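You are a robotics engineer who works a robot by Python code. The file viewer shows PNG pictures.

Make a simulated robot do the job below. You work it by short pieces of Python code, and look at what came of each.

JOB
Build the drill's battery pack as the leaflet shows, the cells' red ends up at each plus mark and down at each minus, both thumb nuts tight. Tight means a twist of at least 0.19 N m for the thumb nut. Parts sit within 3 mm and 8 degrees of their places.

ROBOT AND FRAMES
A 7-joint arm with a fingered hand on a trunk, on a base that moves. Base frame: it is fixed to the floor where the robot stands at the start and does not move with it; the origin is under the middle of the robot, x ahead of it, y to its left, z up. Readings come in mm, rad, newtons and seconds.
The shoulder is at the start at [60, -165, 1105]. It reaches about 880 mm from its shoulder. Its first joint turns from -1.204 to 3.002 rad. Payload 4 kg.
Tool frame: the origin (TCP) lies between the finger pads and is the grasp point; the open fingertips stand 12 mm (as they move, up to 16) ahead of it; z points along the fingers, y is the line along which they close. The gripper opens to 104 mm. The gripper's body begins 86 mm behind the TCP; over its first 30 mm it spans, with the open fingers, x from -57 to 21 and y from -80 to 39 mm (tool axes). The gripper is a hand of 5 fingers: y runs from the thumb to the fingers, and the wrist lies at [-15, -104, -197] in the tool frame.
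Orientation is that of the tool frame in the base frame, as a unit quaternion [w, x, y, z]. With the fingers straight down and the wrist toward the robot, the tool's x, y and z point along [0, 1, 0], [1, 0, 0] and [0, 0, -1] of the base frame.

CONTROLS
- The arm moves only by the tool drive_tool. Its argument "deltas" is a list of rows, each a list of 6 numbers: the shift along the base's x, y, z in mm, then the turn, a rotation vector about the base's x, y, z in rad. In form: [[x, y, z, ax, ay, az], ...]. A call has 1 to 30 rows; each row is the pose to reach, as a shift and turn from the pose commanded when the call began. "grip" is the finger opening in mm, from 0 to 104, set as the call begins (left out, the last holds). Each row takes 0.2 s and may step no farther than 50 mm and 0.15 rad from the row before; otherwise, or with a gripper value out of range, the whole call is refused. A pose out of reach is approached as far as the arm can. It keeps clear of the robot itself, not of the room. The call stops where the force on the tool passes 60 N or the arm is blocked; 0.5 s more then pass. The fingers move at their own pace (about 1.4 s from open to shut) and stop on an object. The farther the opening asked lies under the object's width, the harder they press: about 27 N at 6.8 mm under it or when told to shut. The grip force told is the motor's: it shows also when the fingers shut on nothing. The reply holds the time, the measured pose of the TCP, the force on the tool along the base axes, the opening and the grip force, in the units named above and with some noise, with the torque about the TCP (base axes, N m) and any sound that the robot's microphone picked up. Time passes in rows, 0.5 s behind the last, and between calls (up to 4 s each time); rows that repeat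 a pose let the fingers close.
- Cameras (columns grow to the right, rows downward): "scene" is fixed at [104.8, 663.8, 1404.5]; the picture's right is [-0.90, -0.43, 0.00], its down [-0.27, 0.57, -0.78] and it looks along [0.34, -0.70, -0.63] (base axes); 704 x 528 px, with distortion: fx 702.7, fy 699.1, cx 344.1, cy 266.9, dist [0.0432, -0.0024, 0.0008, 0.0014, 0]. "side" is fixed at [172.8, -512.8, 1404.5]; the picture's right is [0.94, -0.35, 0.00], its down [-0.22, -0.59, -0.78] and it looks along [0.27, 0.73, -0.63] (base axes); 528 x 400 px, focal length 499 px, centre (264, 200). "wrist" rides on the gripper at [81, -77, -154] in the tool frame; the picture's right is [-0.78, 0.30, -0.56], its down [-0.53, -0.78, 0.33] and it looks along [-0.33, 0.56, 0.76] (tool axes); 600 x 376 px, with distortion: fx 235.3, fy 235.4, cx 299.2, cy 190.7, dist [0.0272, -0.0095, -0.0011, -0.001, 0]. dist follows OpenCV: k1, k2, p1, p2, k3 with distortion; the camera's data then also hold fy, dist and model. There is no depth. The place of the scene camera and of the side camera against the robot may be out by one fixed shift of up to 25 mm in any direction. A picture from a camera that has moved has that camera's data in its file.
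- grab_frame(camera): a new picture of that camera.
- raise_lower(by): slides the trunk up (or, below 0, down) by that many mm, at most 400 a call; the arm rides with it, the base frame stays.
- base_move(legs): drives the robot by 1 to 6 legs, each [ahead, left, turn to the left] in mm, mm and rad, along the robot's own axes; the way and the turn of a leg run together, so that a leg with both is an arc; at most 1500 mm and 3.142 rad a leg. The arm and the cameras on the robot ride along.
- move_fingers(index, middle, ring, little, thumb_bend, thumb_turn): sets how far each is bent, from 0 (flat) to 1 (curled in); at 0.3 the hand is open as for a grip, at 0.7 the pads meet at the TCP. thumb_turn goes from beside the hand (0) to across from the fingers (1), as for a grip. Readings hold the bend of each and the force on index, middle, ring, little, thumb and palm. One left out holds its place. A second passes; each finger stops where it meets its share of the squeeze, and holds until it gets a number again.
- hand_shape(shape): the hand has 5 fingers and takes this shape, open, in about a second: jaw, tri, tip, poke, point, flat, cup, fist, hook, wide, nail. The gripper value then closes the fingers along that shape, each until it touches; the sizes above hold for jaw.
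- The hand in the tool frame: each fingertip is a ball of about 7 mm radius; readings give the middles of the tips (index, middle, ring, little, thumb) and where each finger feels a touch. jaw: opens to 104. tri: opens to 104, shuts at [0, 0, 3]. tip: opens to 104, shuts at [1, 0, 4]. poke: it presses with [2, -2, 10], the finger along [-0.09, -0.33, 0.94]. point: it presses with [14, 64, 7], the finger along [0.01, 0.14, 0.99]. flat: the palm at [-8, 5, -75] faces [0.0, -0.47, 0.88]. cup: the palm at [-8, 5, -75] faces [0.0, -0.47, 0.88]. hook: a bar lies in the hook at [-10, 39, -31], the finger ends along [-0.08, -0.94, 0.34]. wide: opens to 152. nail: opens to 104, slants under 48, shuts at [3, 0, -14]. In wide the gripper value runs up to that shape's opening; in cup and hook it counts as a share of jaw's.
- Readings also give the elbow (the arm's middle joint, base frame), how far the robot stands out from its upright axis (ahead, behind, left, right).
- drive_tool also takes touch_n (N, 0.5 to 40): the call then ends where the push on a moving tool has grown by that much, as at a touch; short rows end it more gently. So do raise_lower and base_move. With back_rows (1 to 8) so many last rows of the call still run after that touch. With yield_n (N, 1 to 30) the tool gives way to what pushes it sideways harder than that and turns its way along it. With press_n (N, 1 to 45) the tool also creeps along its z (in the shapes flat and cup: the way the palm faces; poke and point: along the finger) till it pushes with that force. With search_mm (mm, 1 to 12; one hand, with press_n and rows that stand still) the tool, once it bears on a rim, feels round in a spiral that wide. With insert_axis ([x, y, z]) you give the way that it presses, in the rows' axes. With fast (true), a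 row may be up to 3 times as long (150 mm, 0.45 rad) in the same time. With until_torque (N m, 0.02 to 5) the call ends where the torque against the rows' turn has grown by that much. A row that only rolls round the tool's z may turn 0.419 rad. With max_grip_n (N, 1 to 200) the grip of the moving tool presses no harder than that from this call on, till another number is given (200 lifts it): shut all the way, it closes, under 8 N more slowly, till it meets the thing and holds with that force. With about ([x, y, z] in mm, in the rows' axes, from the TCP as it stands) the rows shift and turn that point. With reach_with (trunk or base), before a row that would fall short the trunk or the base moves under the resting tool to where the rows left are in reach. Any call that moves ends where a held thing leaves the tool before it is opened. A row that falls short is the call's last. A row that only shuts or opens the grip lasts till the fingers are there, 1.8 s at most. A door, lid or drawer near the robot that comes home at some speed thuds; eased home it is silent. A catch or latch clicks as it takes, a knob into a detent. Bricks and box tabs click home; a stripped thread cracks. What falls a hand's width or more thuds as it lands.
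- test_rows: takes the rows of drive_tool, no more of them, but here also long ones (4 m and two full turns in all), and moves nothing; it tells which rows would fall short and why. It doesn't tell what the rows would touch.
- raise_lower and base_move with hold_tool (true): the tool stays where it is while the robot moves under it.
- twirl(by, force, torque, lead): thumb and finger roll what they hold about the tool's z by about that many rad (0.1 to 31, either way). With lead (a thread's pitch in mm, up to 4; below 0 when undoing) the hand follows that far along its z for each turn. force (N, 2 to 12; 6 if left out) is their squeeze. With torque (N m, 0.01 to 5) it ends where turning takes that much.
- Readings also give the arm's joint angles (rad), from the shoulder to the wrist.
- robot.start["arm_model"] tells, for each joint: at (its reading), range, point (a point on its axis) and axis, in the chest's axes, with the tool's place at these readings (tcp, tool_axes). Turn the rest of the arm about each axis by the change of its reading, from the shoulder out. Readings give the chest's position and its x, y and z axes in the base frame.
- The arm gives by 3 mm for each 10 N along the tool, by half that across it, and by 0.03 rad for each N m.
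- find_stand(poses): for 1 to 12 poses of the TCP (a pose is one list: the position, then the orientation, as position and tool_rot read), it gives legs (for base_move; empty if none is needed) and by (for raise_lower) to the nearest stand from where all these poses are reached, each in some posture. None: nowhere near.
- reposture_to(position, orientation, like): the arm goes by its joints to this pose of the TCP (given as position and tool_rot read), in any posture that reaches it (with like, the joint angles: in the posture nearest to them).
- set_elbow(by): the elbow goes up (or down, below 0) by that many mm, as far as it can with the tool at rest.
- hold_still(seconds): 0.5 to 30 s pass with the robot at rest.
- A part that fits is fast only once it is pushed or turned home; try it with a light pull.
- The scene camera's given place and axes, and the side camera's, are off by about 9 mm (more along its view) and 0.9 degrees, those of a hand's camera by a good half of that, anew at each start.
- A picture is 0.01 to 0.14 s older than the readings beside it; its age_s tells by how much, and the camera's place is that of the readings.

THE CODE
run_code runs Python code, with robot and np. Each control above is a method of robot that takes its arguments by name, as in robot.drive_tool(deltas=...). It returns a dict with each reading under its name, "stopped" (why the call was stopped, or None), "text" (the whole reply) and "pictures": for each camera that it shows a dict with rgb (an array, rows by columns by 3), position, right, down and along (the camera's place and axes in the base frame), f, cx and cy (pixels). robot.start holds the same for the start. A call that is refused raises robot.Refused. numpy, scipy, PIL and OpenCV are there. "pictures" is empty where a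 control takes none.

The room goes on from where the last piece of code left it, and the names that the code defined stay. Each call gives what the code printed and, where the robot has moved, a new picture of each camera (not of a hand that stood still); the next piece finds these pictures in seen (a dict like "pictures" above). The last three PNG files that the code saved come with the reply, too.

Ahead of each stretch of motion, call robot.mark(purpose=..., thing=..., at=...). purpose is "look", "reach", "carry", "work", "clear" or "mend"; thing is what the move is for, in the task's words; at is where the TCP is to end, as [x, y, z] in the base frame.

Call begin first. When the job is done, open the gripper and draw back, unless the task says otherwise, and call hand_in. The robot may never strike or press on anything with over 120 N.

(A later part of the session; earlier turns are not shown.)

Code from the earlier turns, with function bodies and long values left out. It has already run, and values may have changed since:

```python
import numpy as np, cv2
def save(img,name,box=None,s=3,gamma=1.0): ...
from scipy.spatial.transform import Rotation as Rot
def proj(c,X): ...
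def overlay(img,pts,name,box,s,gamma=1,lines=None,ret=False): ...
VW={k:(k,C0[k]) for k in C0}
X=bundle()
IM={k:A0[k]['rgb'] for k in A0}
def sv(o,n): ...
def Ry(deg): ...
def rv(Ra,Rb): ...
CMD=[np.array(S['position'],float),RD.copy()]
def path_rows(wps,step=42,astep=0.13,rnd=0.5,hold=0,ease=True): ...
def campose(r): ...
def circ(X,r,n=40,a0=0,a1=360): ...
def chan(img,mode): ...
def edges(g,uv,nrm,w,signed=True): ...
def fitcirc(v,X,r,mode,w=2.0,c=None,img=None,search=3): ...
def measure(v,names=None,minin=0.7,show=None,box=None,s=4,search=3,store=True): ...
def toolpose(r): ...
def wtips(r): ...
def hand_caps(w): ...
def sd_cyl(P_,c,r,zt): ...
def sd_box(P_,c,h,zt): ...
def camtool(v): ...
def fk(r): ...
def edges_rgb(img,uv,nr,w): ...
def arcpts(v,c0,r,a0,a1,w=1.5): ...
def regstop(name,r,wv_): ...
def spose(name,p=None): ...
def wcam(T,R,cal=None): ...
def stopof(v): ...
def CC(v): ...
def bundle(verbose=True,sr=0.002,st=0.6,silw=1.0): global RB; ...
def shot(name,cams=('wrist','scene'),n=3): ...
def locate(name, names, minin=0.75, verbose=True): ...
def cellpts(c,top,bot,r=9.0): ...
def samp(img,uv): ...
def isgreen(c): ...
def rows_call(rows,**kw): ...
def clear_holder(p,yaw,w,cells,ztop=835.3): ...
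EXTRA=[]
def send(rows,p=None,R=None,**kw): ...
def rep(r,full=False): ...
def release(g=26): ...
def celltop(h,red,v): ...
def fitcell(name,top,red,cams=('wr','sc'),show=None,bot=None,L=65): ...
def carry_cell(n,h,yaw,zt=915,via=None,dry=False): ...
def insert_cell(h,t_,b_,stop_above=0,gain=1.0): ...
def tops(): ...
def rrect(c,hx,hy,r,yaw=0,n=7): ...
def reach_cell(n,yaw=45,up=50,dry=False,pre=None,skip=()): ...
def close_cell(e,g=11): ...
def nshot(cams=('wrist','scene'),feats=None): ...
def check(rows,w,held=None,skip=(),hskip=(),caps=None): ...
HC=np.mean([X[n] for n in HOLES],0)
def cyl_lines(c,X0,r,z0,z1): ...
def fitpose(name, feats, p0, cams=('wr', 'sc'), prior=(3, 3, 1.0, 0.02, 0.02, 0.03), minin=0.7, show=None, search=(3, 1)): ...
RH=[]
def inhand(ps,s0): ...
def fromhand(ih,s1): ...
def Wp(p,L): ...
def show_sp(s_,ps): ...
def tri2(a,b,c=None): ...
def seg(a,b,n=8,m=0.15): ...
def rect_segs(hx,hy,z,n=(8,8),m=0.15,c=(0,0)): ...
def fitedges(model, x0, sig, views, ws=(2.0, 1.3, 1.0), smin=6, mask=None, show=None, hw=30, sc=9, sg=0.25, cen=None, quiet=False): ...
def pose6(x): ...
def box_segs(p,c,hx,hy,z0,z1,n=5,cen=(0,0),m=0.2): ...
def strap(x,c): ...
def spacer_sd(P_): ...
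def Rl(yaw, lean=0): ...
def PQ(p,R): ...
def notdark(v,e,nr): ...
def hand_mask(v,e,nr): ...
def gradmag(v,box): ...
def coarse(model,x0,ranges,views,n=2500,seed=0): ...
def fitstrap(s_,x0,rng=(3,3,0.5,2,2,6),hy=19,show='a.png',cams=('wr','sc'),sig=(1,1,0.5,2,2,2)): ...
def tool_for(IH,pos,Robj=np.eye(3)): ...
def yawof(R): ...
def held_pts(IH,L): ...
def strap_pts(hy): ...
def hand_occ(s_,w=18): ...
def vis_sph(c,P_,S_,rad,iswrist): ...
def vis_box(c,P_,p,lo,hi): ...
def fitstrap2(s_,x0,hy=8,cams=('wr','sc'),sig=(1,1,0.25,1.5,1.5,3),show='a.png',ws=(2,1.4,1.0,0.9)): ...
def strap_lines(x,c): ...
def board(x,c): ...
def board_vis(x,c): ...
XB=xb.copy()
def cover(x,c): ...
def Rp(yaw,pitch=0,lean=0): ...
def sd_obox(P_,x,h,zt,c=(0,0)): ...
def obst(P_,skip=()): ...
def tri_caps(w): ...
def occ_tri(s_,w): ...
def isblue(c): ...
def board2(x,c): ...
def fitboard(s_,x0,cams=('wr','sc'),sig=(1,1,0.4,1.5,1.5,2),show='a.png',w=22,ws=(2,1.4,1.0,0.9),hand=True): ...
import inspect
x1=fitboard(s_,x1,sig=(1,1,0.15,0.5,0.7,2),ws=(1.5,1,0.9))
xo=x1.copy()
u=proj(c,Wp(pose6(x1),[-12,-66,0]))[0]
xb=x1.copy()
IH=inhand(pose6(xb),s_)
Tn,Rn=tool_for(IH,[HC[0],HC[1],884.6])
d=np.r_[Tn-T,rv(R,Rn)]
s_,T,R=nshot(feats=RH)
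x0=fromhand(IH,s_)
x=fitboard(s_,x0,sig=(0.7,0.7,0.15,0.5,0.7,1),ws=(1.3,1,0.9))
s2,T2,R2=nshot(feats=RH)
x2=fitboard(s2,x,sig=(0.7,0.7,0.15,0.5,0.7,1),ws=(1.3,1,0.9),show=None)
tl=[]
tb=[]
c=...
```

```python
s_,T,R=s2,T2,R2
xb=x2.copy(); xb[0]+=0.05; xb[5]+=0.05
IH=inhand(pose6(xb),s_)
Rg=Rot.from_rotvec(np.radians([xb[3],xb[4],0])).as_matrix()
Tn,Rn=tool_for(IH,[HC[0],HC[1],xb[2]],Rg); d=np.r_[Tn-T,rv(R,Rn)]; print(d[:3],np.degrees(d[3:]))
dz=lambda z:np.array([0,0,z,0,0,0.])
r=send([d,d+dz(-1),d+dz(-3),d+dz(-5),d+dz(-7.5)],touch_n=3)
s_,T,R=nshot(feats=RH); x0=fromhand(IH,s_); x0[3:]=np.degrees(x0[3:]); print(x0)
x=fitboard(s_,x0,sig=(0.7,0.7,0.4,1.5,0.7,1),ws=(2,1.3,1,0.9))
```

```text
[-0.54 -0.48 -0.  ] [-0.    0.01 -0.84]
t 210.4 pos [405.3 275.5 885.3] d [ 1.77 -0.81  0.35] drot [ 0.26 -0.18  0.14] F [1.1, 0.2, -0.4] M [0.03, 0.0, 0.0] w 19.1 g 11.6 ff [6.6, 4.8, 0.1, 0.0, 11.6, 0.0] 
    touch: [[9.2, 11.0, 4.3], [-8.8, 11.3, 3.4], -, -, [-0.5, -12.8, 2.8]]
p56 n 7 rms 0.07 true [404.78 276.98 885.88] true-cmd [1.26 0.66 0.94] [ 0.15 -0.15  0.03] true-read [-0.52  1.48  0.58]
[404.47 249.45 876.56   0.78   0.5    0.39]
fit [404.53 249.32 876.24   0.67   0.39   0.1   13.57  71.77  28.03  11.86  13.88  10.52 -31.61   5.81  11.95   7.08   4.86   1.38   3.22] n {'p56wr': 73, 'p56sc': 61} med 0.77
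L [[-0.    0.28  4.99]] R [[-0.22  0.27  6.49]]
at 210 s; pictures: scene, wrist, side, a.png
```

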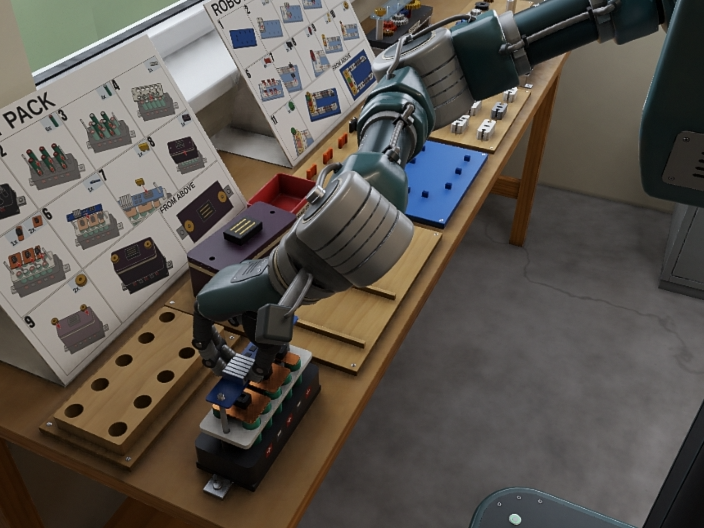

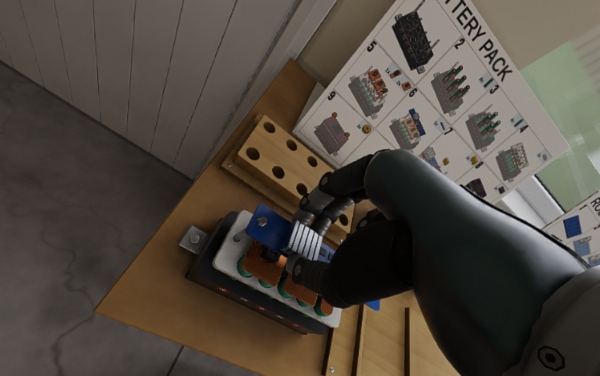

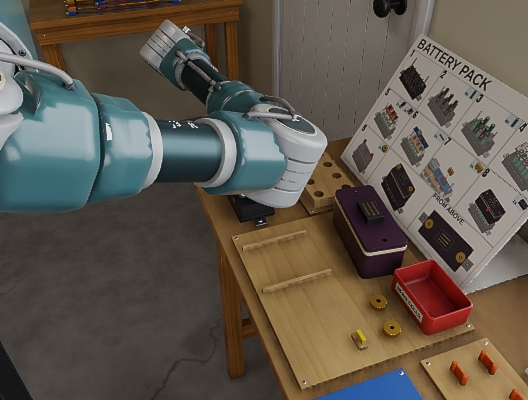

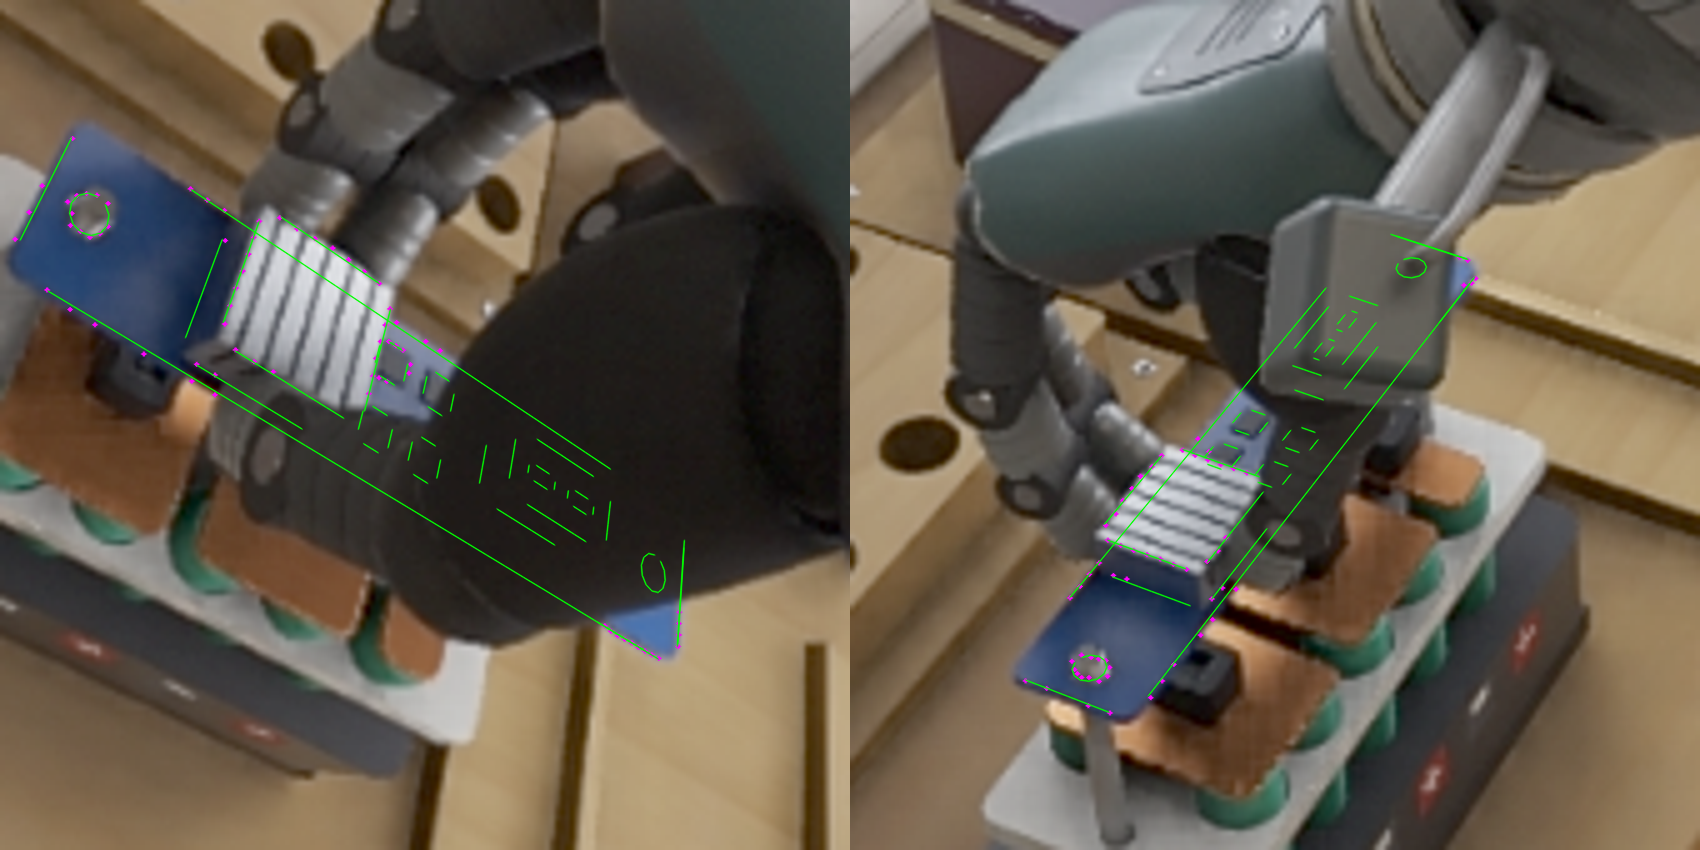

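```python
IH=inhand(pose6(x),s_)
rows=[dz(-z) for z in(4,9,14,19,23,25.5,27,28.5,30)]
r=send(rows,touch_n=5)
s_,T,R=nshot(feats=RH); x0=fromhand(IH,s_); x0[3:]=np.degrees(x0[3:]); print(x0)
x=fitboard(s_,x0,sig=(0.4,0.4,0.8,1.5,1.5,0.5),ws=(2,1.3,1,0.9))
```

```text
t 212.5 pos [404.8 276.8 857.6] d [1.27 0.49 2.65] drot [ 0.18 -0.1   0.06] F [-0.6, -0.1, 4.6] M [-0.01, -0.01, -0.04] w 18.9 g 11.9 ff [6.8, 5.1, 0.0, 0.0, 12.6, 0.0] 
    touch: [[8.7, 12.2, 4.0], [-8.8, 11.2, 3.4], -, -, [-0.3, -13.7, 3.8]]
p57 n 7 rms 0.05 true [404.23 277.14 858.49] true-cmd [0.7  0.82 3.54] [ 0.12 -0.14 -0.01] true-read [-0.57  0.34  0.89]
[403.95 249.47 848.86   0.64   0.39   0.06]
fit [404.24 249.2  849.13   0.08   0.28  -0.    13.57  71.77  28.03  11.86  13.88  10.52 -31.61   5.81  11.95   7.08   4.86   1.38   3.22] n {'p57wr': 66, 'p57sc': 47} med 0.73
L [[ 0.17  0.42 32.76]] R [[ 0.17  0.42 32.94]]
at 213 s; pictures: scene, wrist, side, a.png
```

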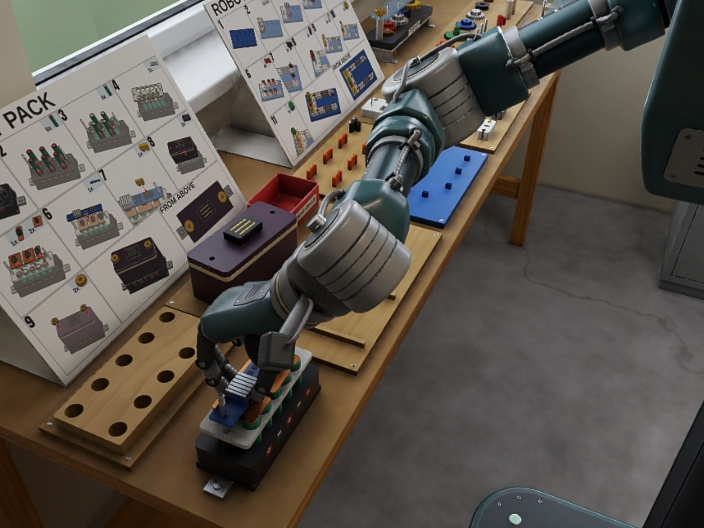

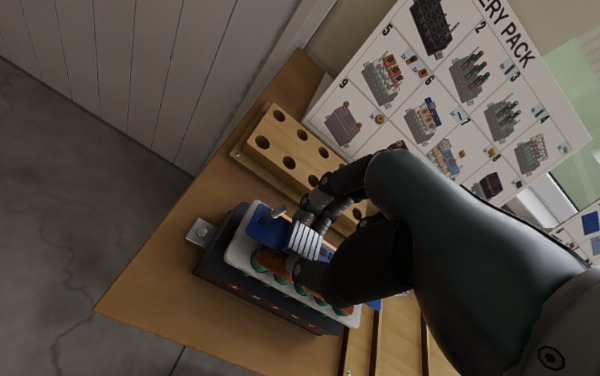

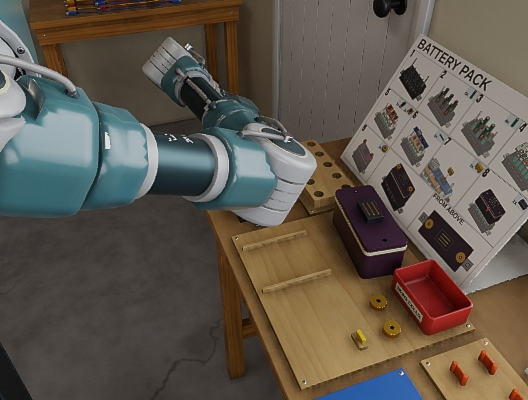

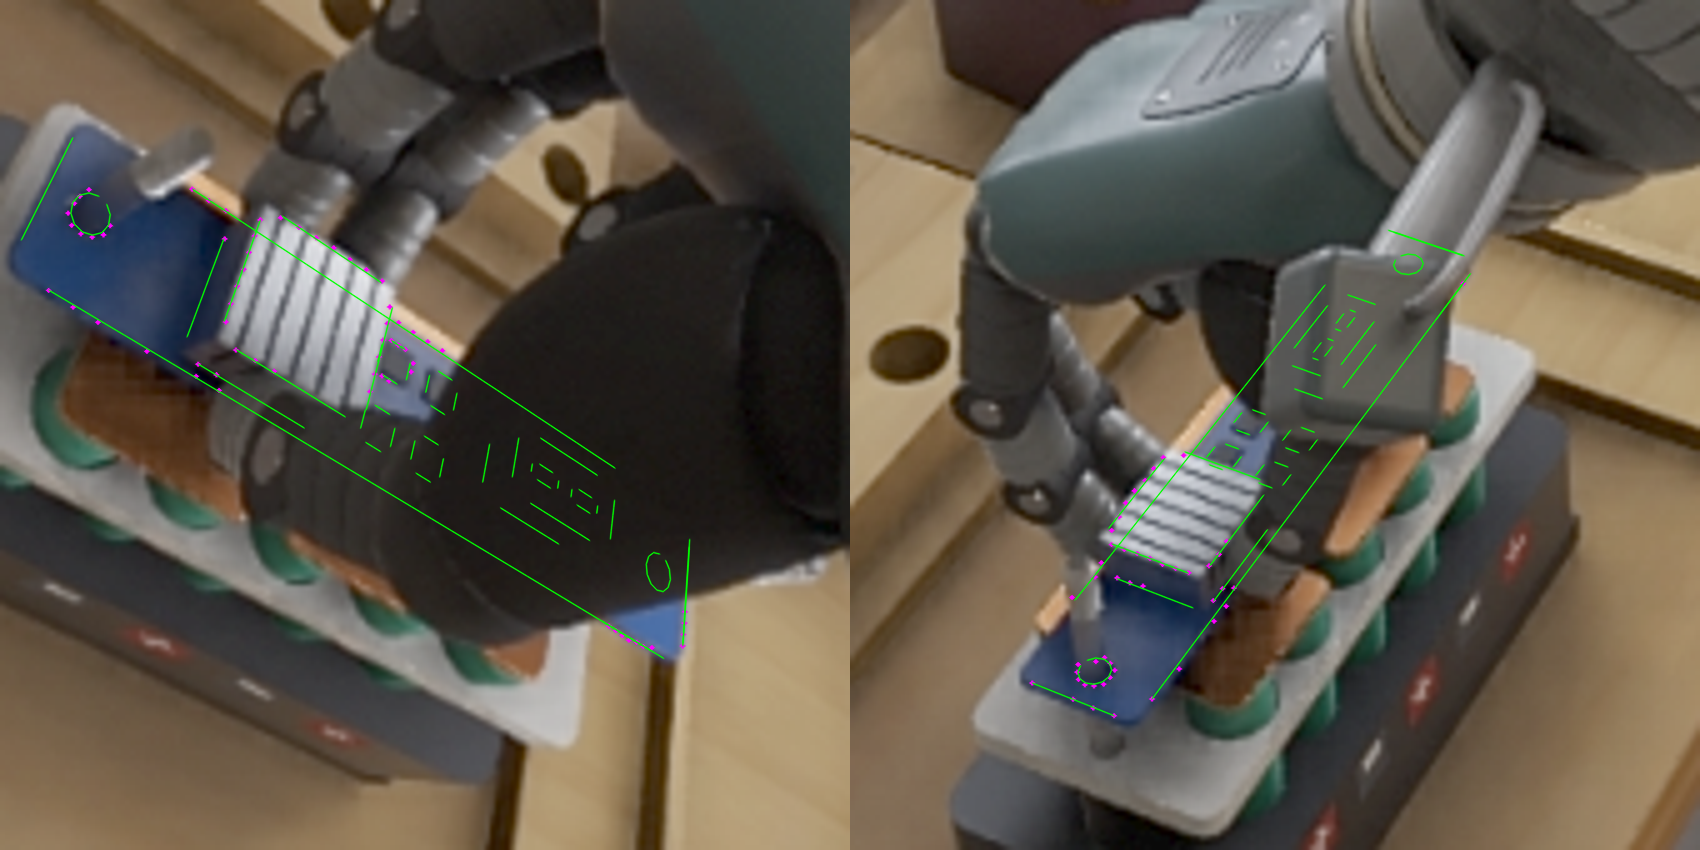

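```python
FZ=np.array([449.7,-146.1,786.6])
cands=[]
for v in IM:
    try:
        c=CC(v)
    except Exception as e: continue
    Y=(FZ-c['t'])@c['R'].T
    if Y[2]<30: continue
    u_=proj(c,FZ-[0,0,4])[0]; H,W_=IM[v].shape[:2]
    if 10<u_[0]<W_-10 and 10<u_[1]<H-10:
        px=IM[v][int(u_[1])-1:int(u_[1])+2,int(u_[0])-1:int(u_[0])+2].reshape(-1,3).mean(0)
        if px[0]>px[2]*2 and px[1]>px[2]*1.7: cands.append((round(c['fx']/Y[2],2),v,u_.round(),((FZ-c['t'])/np.linalg.norm(FZ-c['t'])).round(2)))
cands.sort(key=lambda a:-a[0]); 
for a in cands[:60]: print(a)
print(EXTRA)
```

```text
(np.float64(1.06), 'p41wr', array([323., 169.]), array([ 0.66, -0.36, -0.66]))
(np.float64(1.03), 'p44wr', array([319., 260.]), array([ 0.31, -0.82, -0.48]))
(np.float64(1.01), 'p40wr', array([315., 174.]), array([ 0.64, -0.35, -0.69]))
(np.float64(0.89), 'p49wr', array([420., 358.]), array([ 0.21, -0.83, -0.52]))
(np.float64(0.69), 'side', array([360., 336.]), array([ 0.37,  0.48, -0.8 ]))
(np.float64(0.69), 'p1si', array([360., 336.]), array([ 0.37,  0.48, -0.8 ]))
(np.float64(0.69), 'p2si', array([360., 336.]), array([ 0.37,  0.48, -0.8 ]))
(np.float64(0.69), 'p13si', array([360., 336.]), array([ 0.37,  0.48, -0.8 ]))
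(np.float64(0.69), 'p18si', array([360., 336.]), array([ 0.37,  0.48, -0.8 ]))
(np.float64(0.69), 'p30si', array([360., 336.]), array([ 0.37,  0.48, -0.8 ]))
(np.float64(0.69), 'p37si', array([360., 336.]), array([ 0.37,  0.48, -0.8 ]))
(np.float64(0.69), 'p47si', array([360., 336.]), array([ 0.37,  0.48, -0.8 ]))
(np.float64(0.69), 'p52si', array([360., 336.]), array([ 0.37,  0.48, -0.8 ]))
(np.float64(0.69), 'p53si', array([360., 336.]), array([ 0.37,  0.48, -0.8 ]))
(np.float64(0.65), 'scene', array([367., 221.]), array([ 0.32, -0.76, -0.57]))
(np.float64(0.65), 'p1sc', array([367., 221.]), array([ 0.32, -0.76, -0.57]))
(np.float64(0.65), 'p2sc', array([367., 221.]), array([ 0.32, -0.76, -0.57]))
(np.float64(0.65), 'p3sc', array([367., 221.]), array([ 0.32, -0.76, -0.57]))
(np.float64(0.65), 'p4sc', array([367., 221.]), array([ 0.32, -0.76, -0.57]))
(np.float64(0.65), 'p5sc', array([367., 221.]), array([ 0.32, -0.76, -0.57]))
(np.float64(0.65), 'p6sc', array([367., 221.]), array([ 0.32, -0.76, -0.57]))
(np.float64(0.65), 'p7sc', array([367., 221.]), array([ 0.32, -0.76, -0.57]))
(np.float64(0.65), 'p8sc', array([367., 221.]), array([ 0.32, -0.76, -0.57]))
(np.float64(0.65), 'p9sc', array([367., 221.]), array([ 0.32, -0.76, -0.57]))
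(np.float64(0.65), 'p10sc', array([367., 221.]), array([ 0.32, -0.76, -0.57]))
(np.float64(0.65), 'p11sc', array([367., 221.]), array([ 0.32, -0.76, -0.57]))
(np.float64(0.65), 'p12sc', array([367., 221.]), array([ 0.32, -0.76, -0.57]))
(np.float64(0.65), 'p13sc', array([367., 221.]), array([ 0.32, -0.76, -0.57]))
(np.float64(0.65), 'p14sc', array([367., 221.]), array([ 0.32, -0.76, -0.57]))
(np.float64(0.65), 'p15sc', array([367., 221.]), array([ 0.32, -0.76, -0.57]))
(np.float64(0.65), 'p16sc', array([367., 221.]), array([ 0.32, -0.76, -0.57]))
(np.float64(0.65), 'p19sc', array([367., 221.]), array([ 0.32, -0.76, -0.57]))
(np.float64(0.65), 'p21sc', array([367., 221.]), array([ 0.32, -0.76, -0.57]))
(np.float64(0.65), 'p23sc', array([367., 221.]), array([ 0.32, -0.76, -0.57]))
(np.float64(0.65), 'p24sc', array([367., 221.]), array([ 0.32, -0.76, -0.57]))
(np.float64(0.65), 'p25sc', array([367., 221.]), array([ 0.32, -0.76, -0.57]))
(np.float64(0.65), 'p26sc', array([367., 221.]), array([ 0.32, -0.76, -0.57]))
(np.float64(0.65), 'p28sc', array([367., 221.]), array([ 0.32, -0.76, -0.57]))
(np.float64(0.65), 'p29sc', array([367., 221.]), array([ 0.32, -0.76, -0.57]))
(np.float64(0.65), 'p34sc', array([367., 221.]), array([ 0.32, -0.76, -0.57]))
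(np.float64(0.65), 'p35sc', array([367., 221.]), array([ 0.32, -0.76, -0.57]))
(np.float64(0.65), 'p36sc', array([367., 221.]), array([ 0.32, -0.76, -0.57]))
(np.float64(0.65), 'p40sc', array([367., 221.]), array([ 0.32, -0.76, -0.57]))
(np.float64(0.65), 'p41sc', array([367., 221.]), array([ 0.32, -0.76, -0.57]))
(np.float64(0.65), 'p45sc', array([367., 221.]), array([ 0.32, -0.76, -0.57]))
(np.float64(0.65), 'p49sc', array([367., 221.]), array([ 0.32, -0.76, -0.57]))
(np.float64(0.52), 'p47wr', array([360., 320.]), array([ 0.23, -0.91, -0.33]))
(np.float64(0.51), 'p48wr', array([367., 310.]), array([ 0.23, -0.92, -0.31]))
[('spacer', <function spacer_sd at 0x7fa97ee1ca40>), ('strap1', <function <lambda> at 0x7fa97edf09a0>), ('strap2', <function <lambda> at 0x7fa97ed83ec0>), ('strap3', <function <lambda> at 0x7fa97ee1dd00>)]
at 213 s; pictures: none, as the robot has not moved
```

```python
def stackv(vs,name):
    IM[name]=np.mean([IM[v].astype(float) for v in vs],0).round().astype(np.uint8); VW[name]=VW[vs[0]]
stackv(['p1si','p2si','p13si','p18si','p30si','p37si','p47si','p52si','p53si'],'mSsi')
stackv(['p%dsc'%i for i in range(1,17)],'mSsc')
tl=[]
for v in ['p41wr','p44wr','p40wr','p49wr','mSsi','mSsc']:
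    u_=proj(CC(v),FZ-[0,0,6])[0].round()
    t=overlay(IM[v],None,None,(u_[0]-22,u_[1]-22,u_[0]+22,u_[1]+22),12,0.8,None,ret=True); tl.append(cv2.copyMakeBorder(t,0,528-t.shape[0],0,528-t.shape[1],0))
sv(np.vstack([np.hstack(tl[:3]),np.hstack(tl[3:])]),'a.png')
save(IM['mSsc'],'b.png',(110,135,190,230),12,0.9)
```

```text
at 213 s; pictures: a.png, b.png
```

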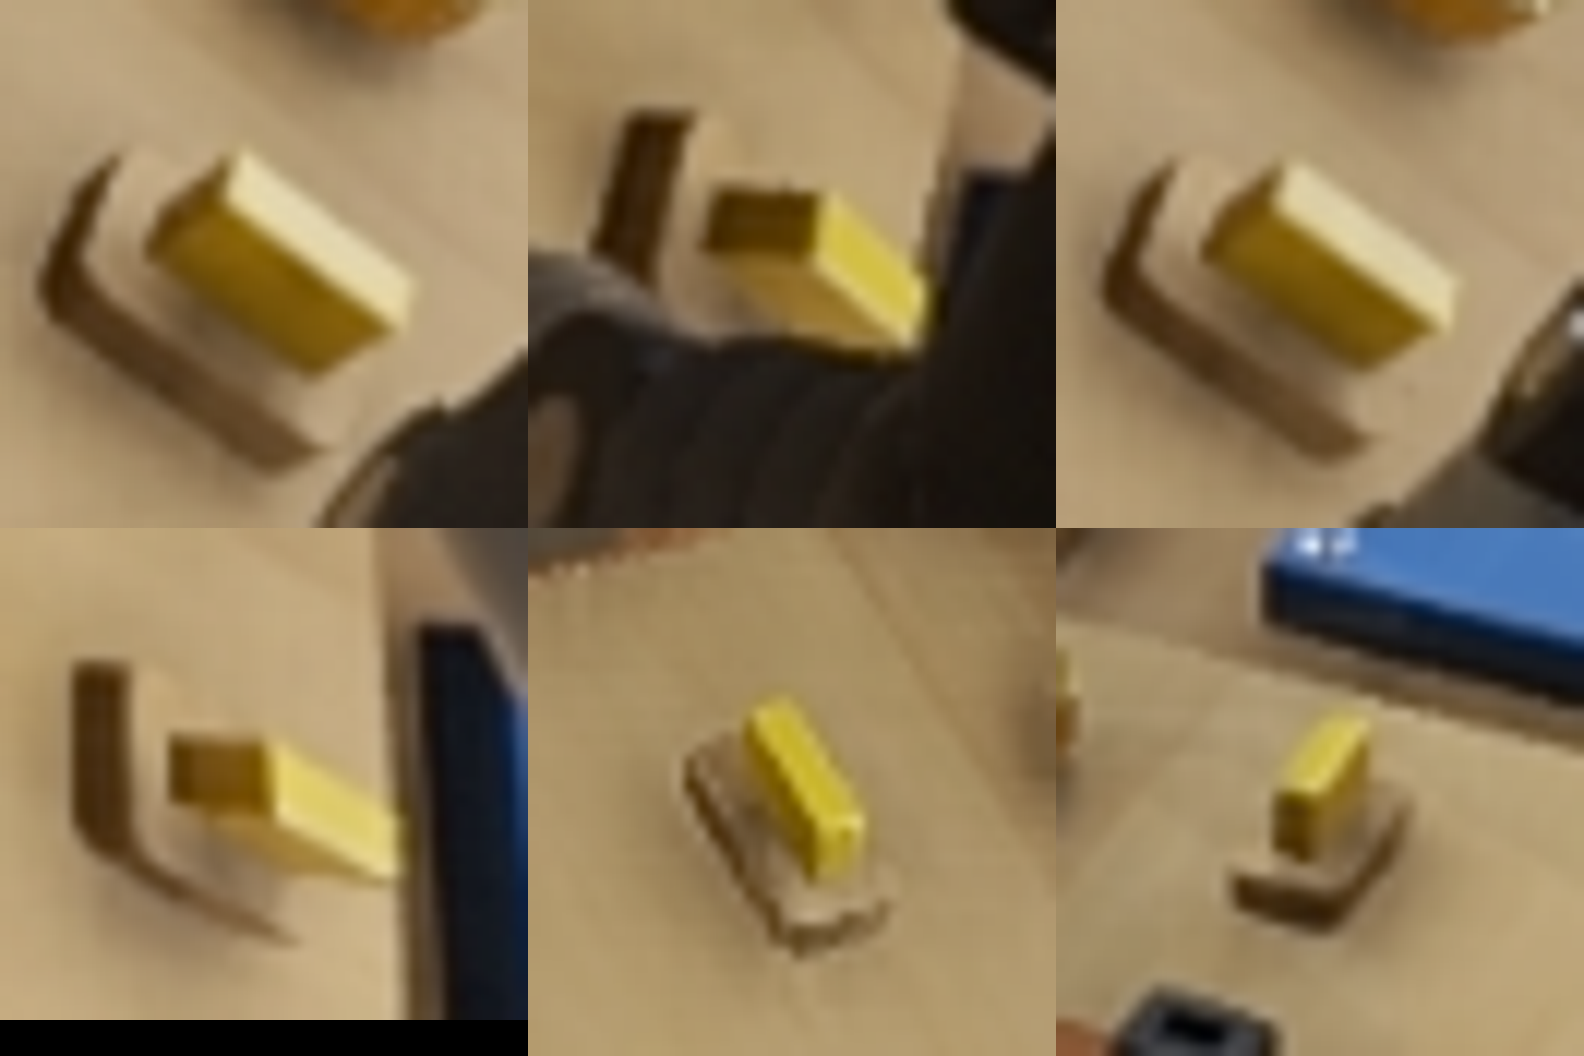

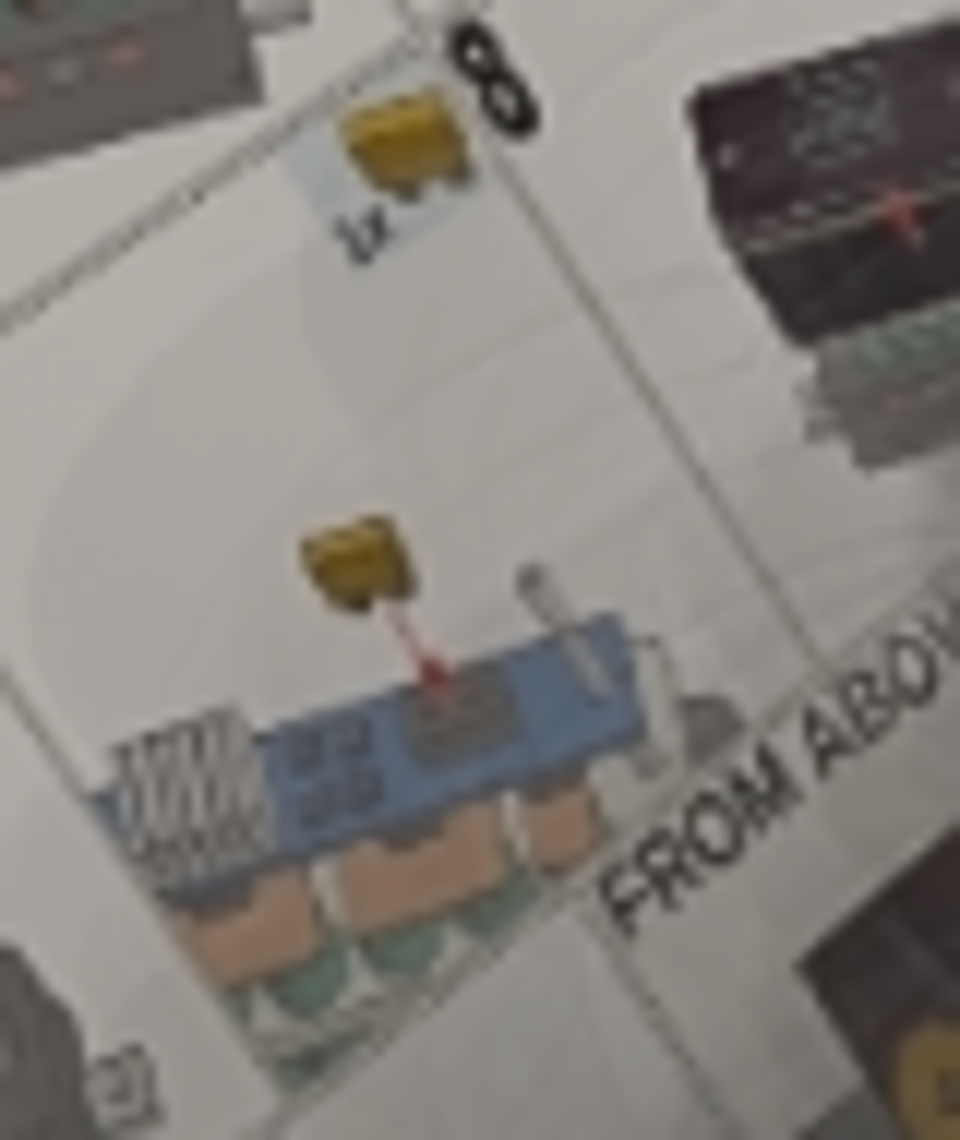

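```python
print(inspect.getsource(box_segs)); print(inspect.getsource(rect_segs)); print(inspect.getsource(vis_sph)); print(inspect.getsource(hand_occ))
def fuse(x,c):
    p=pose6(x); hx,hy,h=x[6:9]
    top,bot,ver=box_segs(p,c,hx,hy,-h,0,6,(0,0),0.2)
    return [Wp(p,l) for l in top+bot+ver]
def isyel(c): return (c[:,2]<0.5*c[:,1])&(c[:,0]>55)
xf=np.array([449.7,-146.1,786.6,0,0,0,2.5,9.5,11.5])
dark=lambda v,e,nr: np.minimum(samp(IM[v],e+2*nr).mean(1),samp(IM[v],e-2*nr).mean(1))>42
xf=fitedges(fuse,xf,[2,2,2,2,2,6,0.5,1,1.5],['p41wr','p44wr','p40wr','p49wr','mSsi','mSsc'],ws=(2,1.5,1,0.9),mask=dark,show='a.png',hw=17,sc=9)
```

```text
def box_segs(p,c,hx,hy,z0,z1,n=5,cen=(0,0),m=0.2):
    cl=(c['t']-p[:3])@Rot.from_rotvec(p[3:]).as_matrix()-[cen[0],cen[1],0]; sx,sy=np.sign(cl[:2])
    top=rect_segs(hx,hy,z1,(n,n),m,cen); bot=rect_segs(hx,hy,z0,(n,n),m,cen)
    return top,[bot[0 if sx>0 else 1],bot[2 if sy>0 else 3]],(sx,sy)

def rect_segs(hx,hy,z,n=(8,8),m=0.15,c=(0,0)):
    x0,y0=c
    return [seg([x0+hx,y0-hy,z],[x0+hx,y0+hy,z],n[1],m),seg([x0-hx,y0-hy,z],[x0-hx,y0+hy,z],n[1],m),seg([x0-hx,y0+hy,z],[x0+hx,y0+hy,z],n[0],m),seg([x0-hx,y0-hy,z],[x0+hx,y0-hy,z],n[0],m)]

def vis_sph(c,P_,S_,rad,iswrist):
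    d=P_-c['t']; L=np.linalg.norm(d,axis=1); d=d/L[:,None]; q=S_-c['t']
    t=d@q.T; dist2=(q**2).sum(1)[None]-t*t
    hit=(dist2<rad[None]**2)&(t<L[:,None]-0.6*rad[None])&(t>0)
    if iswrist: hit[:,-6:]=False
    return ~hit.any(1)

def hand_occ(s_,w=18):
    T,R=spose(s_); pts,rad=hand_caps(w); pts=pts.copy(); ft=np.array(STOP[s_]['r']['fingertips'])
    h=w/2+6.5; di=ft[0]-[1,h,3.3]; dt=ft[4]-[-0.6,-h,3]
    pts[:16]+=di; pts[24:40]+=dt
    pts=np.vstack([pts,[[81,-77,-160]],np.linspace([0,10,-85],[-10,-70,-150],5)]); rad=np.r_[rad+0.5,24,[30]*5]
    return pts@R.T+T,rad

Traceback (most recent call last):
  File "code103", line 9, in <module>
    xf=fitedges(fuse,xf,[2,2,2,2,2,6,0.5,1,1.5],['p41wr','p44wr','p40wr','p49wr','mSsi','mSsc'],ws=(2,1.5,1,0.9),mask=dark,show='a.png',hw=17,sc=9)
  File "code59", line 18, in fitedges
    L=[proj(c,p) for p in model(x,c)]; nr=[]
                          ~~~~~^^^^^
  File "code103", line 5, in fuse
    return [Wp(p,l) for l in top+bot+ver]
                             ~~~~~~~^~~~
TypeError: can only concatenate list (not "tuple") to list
at 213 s; pictures: none, as the robot has not moved
```

```python
def fuse(x,c):
    p=pose6(x); hx,hy,h=x[6:9]
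    top,bot,(sx,sy)=box_segs(p,c,hx,hy,-h,0,6,(0,0),0.2)
    ver=[seg([a*hx,b*hy,-h],[a*hx,b*hy,0],6,0.2) for a,b in((sx,sy),(sx,-sy),(-sx,sy))]
    return [Wp(p,l) for l in top+bot+ver]
xf=fitedges(fuse,xf,[2,2,2,2,2,6,0.5,1,1.5],['p41wr','p44wr','p40wr','p49wr','mSsi','mSsc'],ws=(2,1.5,1,0.9),mask=dark,show='a.png',hw=17,sc=9)
```

```text
fit [ 449.49 -146.28  786.95    0.43   -0.44    1.41    2.9     9.16   10.54] n {'p41wr': 50, 'p44wr': 16, 'p40wr': 51, 'p49wr': 46, 'mSsi': 51, 'mSsc': 30} med 0.46
at 213 s; pictures: a.png
```

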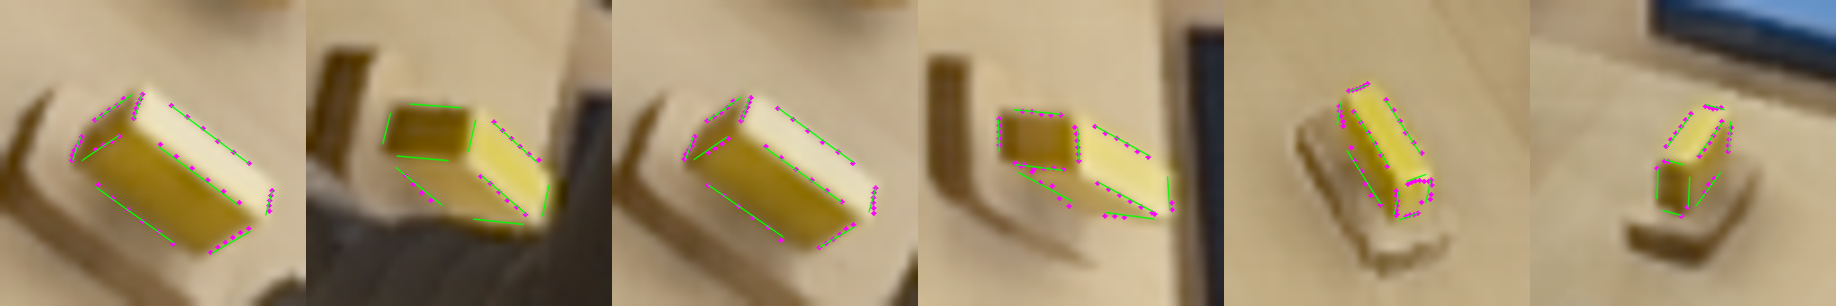

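```python
XF=xf.copy()
EXTRA.append(('board',lambda P_:np.minimum(np.minimum(sd_box(P_,HC[:2],np.array([14,72]),849.3),sd_box(P_,HC[:2]+[0,28],np.array([12,14]),859.8)),sd_box(P_,HC[:2]+[0,-31.6],np.array([6,12]),856.4))))
CB=np.array([-0.7,-0.8,-1.0])
c0=CMD[0].copy(); R0=CMD[1].copy()
hov=np.array([449.5,-146.3,835.])+CB
rows,p_,R_=path_rows([(c0+[0,0,4],R0,2.5),(c0+[0,0,48],R0,22),(np.array([412,200,915.]),Ry(0)),(np.array([440,-70,890.]),Ry(1.4)),(hov,Ry(1.4),30)])
print(rows[:6].round(1)); check(rows,31,skip=('board',),caps=tri_caps); check(rows[6:],31,caps=tri_caps)
print(robot.test_rows(deltas=rows.round(4).tolist())['text'])
print({k:X[k] for k in('nut1','nut2','covL','covR')})
```

```text
[[  0.    0.    1.3   0.    0.    0. ]
 [  0.    0.    5.7   0.    0.    0. ]
 [  0.   -0.   20.7   0.    0.   -0. ]
 [  0.4  -3.4  40.    0.    0.   -0. ]
 [  3.1 -27.5  51.8   0.    0.   -0. ]
 [  7.3 -65.7  57.4   0.    0.   -0. ]]
rows 17 clear [('strap1', 5.8, 0.0), ('hf1', 8.5, 0.0), ('hb0', 10.4, 0.0), ('hb1', 10.5, 0.0), ('hf0', 11.0, 0.0)]
rows 11 clear [('board', 0.4, 0.0), ('strap1', 5.8, 0.0), ('hf1', 8.5, 0.0), ('hb0', 10.4, 0.0), ('hb1', 10.5, 0.0)]
every row is in reach
fingertips at the last pose, as now bent (base frame): [[466.0, -137.0, 831.0], [467.0, -155.0, 831.0], [447.0, -171.0, 900.0], [445.0, -183.0, 905.0], [432.0, -147.0, 832.0]]
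{'nut1': array([507.07, -97.81, 782.99]), 'nut2': array([ 500.25, -148.41,  782.94]), 'covL': array([563.95,  94.86, 840.56]), 'covR': array([547.32, -32.05, 840.23])}
at 213 s; pictures: scene, wrist, side
```

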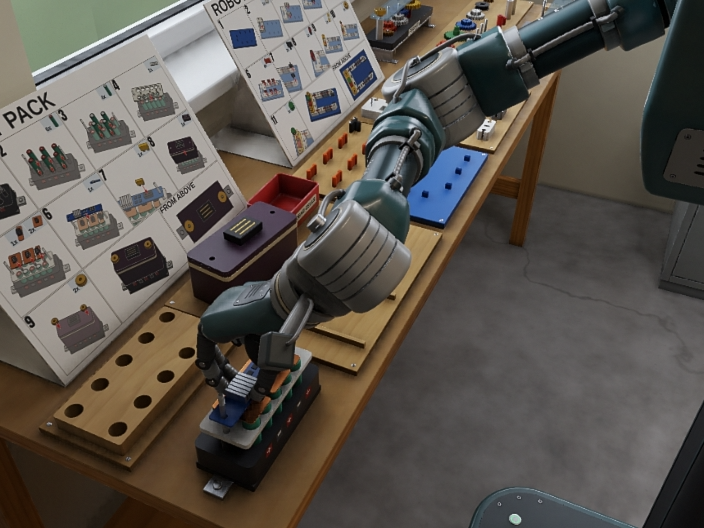

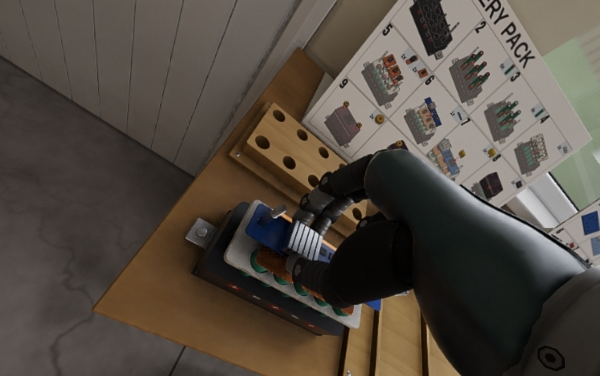

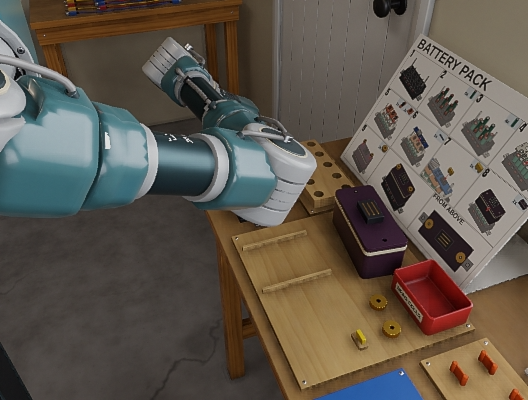

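```python
robot.mark(purpose='clear',thing='board',at=(c0+[0,0,45]).round().tolist())
r=send([dz(2),dz(3),dz(10),dz(27),dz(45)],grip=33)
robot.mark(purpose='reach',thing='fuse',at=[449.5,-146.3,789])
rows,p_,R_=path_rows([(np.array([412,200,912.]),Ry(0)),(np.array([440,-70,885.]),Ry(1.4)),(np.array([449.5,-146.3,830.])+CB,Ry(1.4),30)])
if check(rows,33,caps=tri_caps)>5:
    r=send(rows)
    r=robot.hand_shape(shape='tip'); rep(r)
    s_,T,R=nshot(('wrist','scene','side'),feats=['nut1','nut2','covL','covR'])
    save(IM[s_+'wr'],'a.png',None,2,0.8)
```

```text
t 214.1 pos [406.5 277.2 901.1] d [2.97 0.89 1.15] drot [0.02 0.06 0.06] F [0.0, -0.6, -1.0] M [-0.01, -0.02, 0.02] w 31.8 g 0.1 ff [0.0, 0.0, 0.1, 0.1, 0.0, 0.1] 
rows 13 clear [('sR', 21.2, 2.8), ('sL', 29.9, 0.0), ('board', 30.6, 0.0), ('strap1', 42.5, 0.0), ('strap2', 46.3, 1.0)]
t 217.9 pos [ 450.  -145.2  830.8] d [1.2 1.9 1.8] drot [-0.24  0.08  0.06] F [0.7, -0.3, 0.1] M [0.0, -0.02, 0.03] w 31.8 g 0.1 ff [0.1, 0.1, 0.0, 0.0, 0.0, 0.0] 
t 218.8 pos [ 450. -145.  831.] d [1.2 2.1 2. ] drot [-0.24  0.08  0.06] F [-0.2, -0.3, 0.3] M [-0.02, -0.02, -0.03] w 91.6 g 0.1 ff [0.0, 0.0, 0.0, 0.1, 0.0, 0.0] 
p58 n 3 rms 0.04 true [ 449.91 -145.64  829.94] true-cmd [1.11 1.46 0.94] [-0.31  0.04  0.01] true-read [-0.09 -0.64 -1.06]
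at 220 s; pictures: scene, wrist, side, a.png
```

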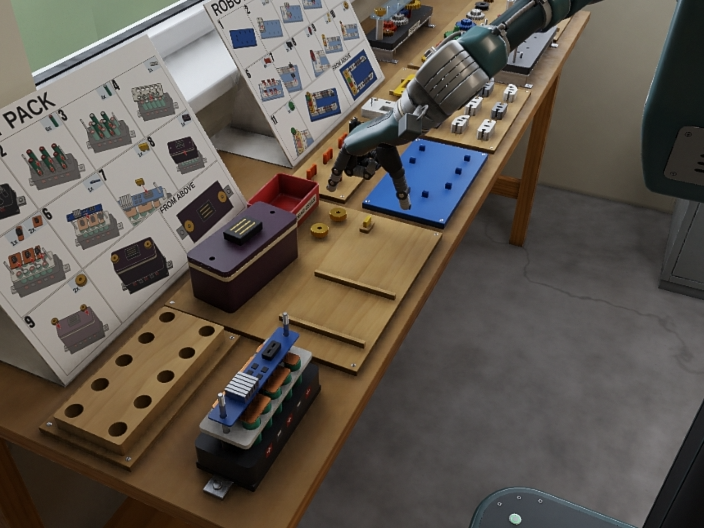

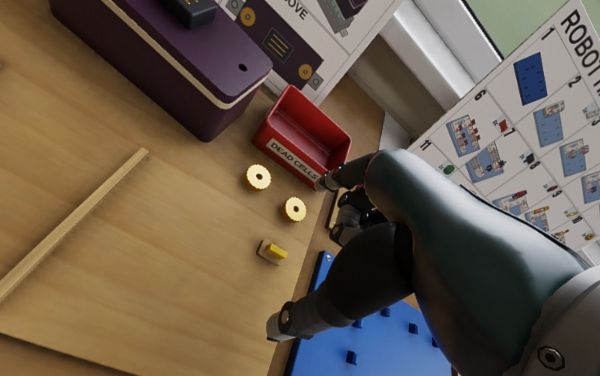

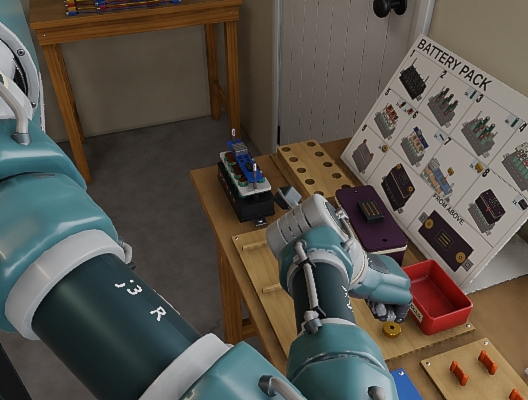

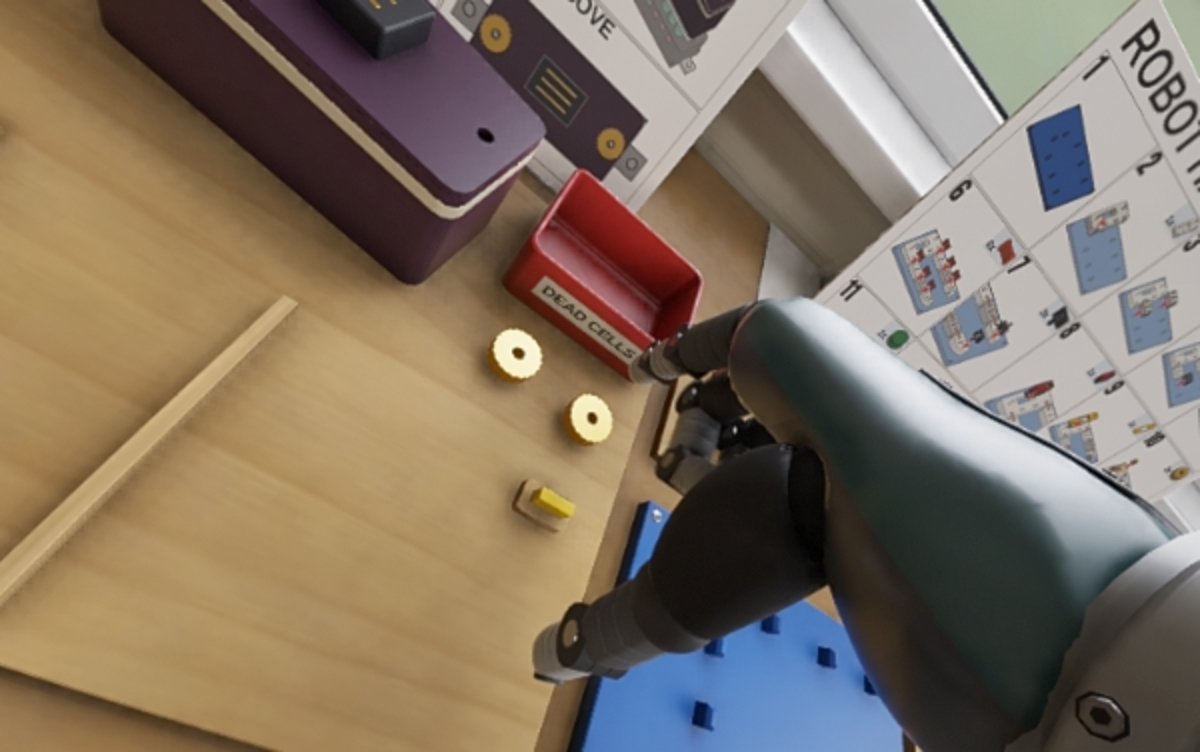

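```python
xs=np.r_[404.4,249.6,849.2,0,0,0,XB[6:]]
xs=fitboard(s_,xs,cams=('sc','si'),sig=(0.3,0.3,0.5,0.5,0.7,0.3),hand=False,show='b.png',ws=(1.3,1,0.9))
def fblock(x,c):
    p=pose6(x); top,bot,_=box_segs(p,c,x[9],x[10],768.8-x[2],-x[11],6,(0,0),0.25)
    sx,sy=_; top=[top[0 if sx>0 else 1],top[2 if sy>0 else 3]]
    return fuse(x,c)+[Wp(p,l) for l in top+bot]
xf=np.r_[XF[:9],7.5,13,11]
xf=fitedges(fblock,xf,[1,1,1,0.5,0.5,3,0.5,1,1.5,2,2,1],['p41wr','p58wr','p40wr','p49wr','mSsi','mSsc'],ws=(2,1.5,1,0.9),mask=dark,show='a.png',hw=19,sc=8)
```

```text
fit [404.78 249.21 849.58   0.07  -0.27  -0.01  13.57  71.77  28.03  11.86  13.88  10.52 -31.61   5.81  11.95   7.08   4.86   1.38   3.22] n {'p58sc': 230, 'p58si': 203} med 0.83
L [[-0.39  0.4  32.32]] R [[-0.38  0.4  32.48]]
fit [ 449.6  -146.29  786.91    0.34   -0.2     1.57    2.85    9.2    10.51    7.81   13.6    11.5 ] n {'p41wr': 66, 'p58wr': 74, 'p40wr': 68, 'p49wr': 56, 'mSsi': 74, 'mSsc': 43} med 0.51
at 220 s; pictures: b.png, a.png
```

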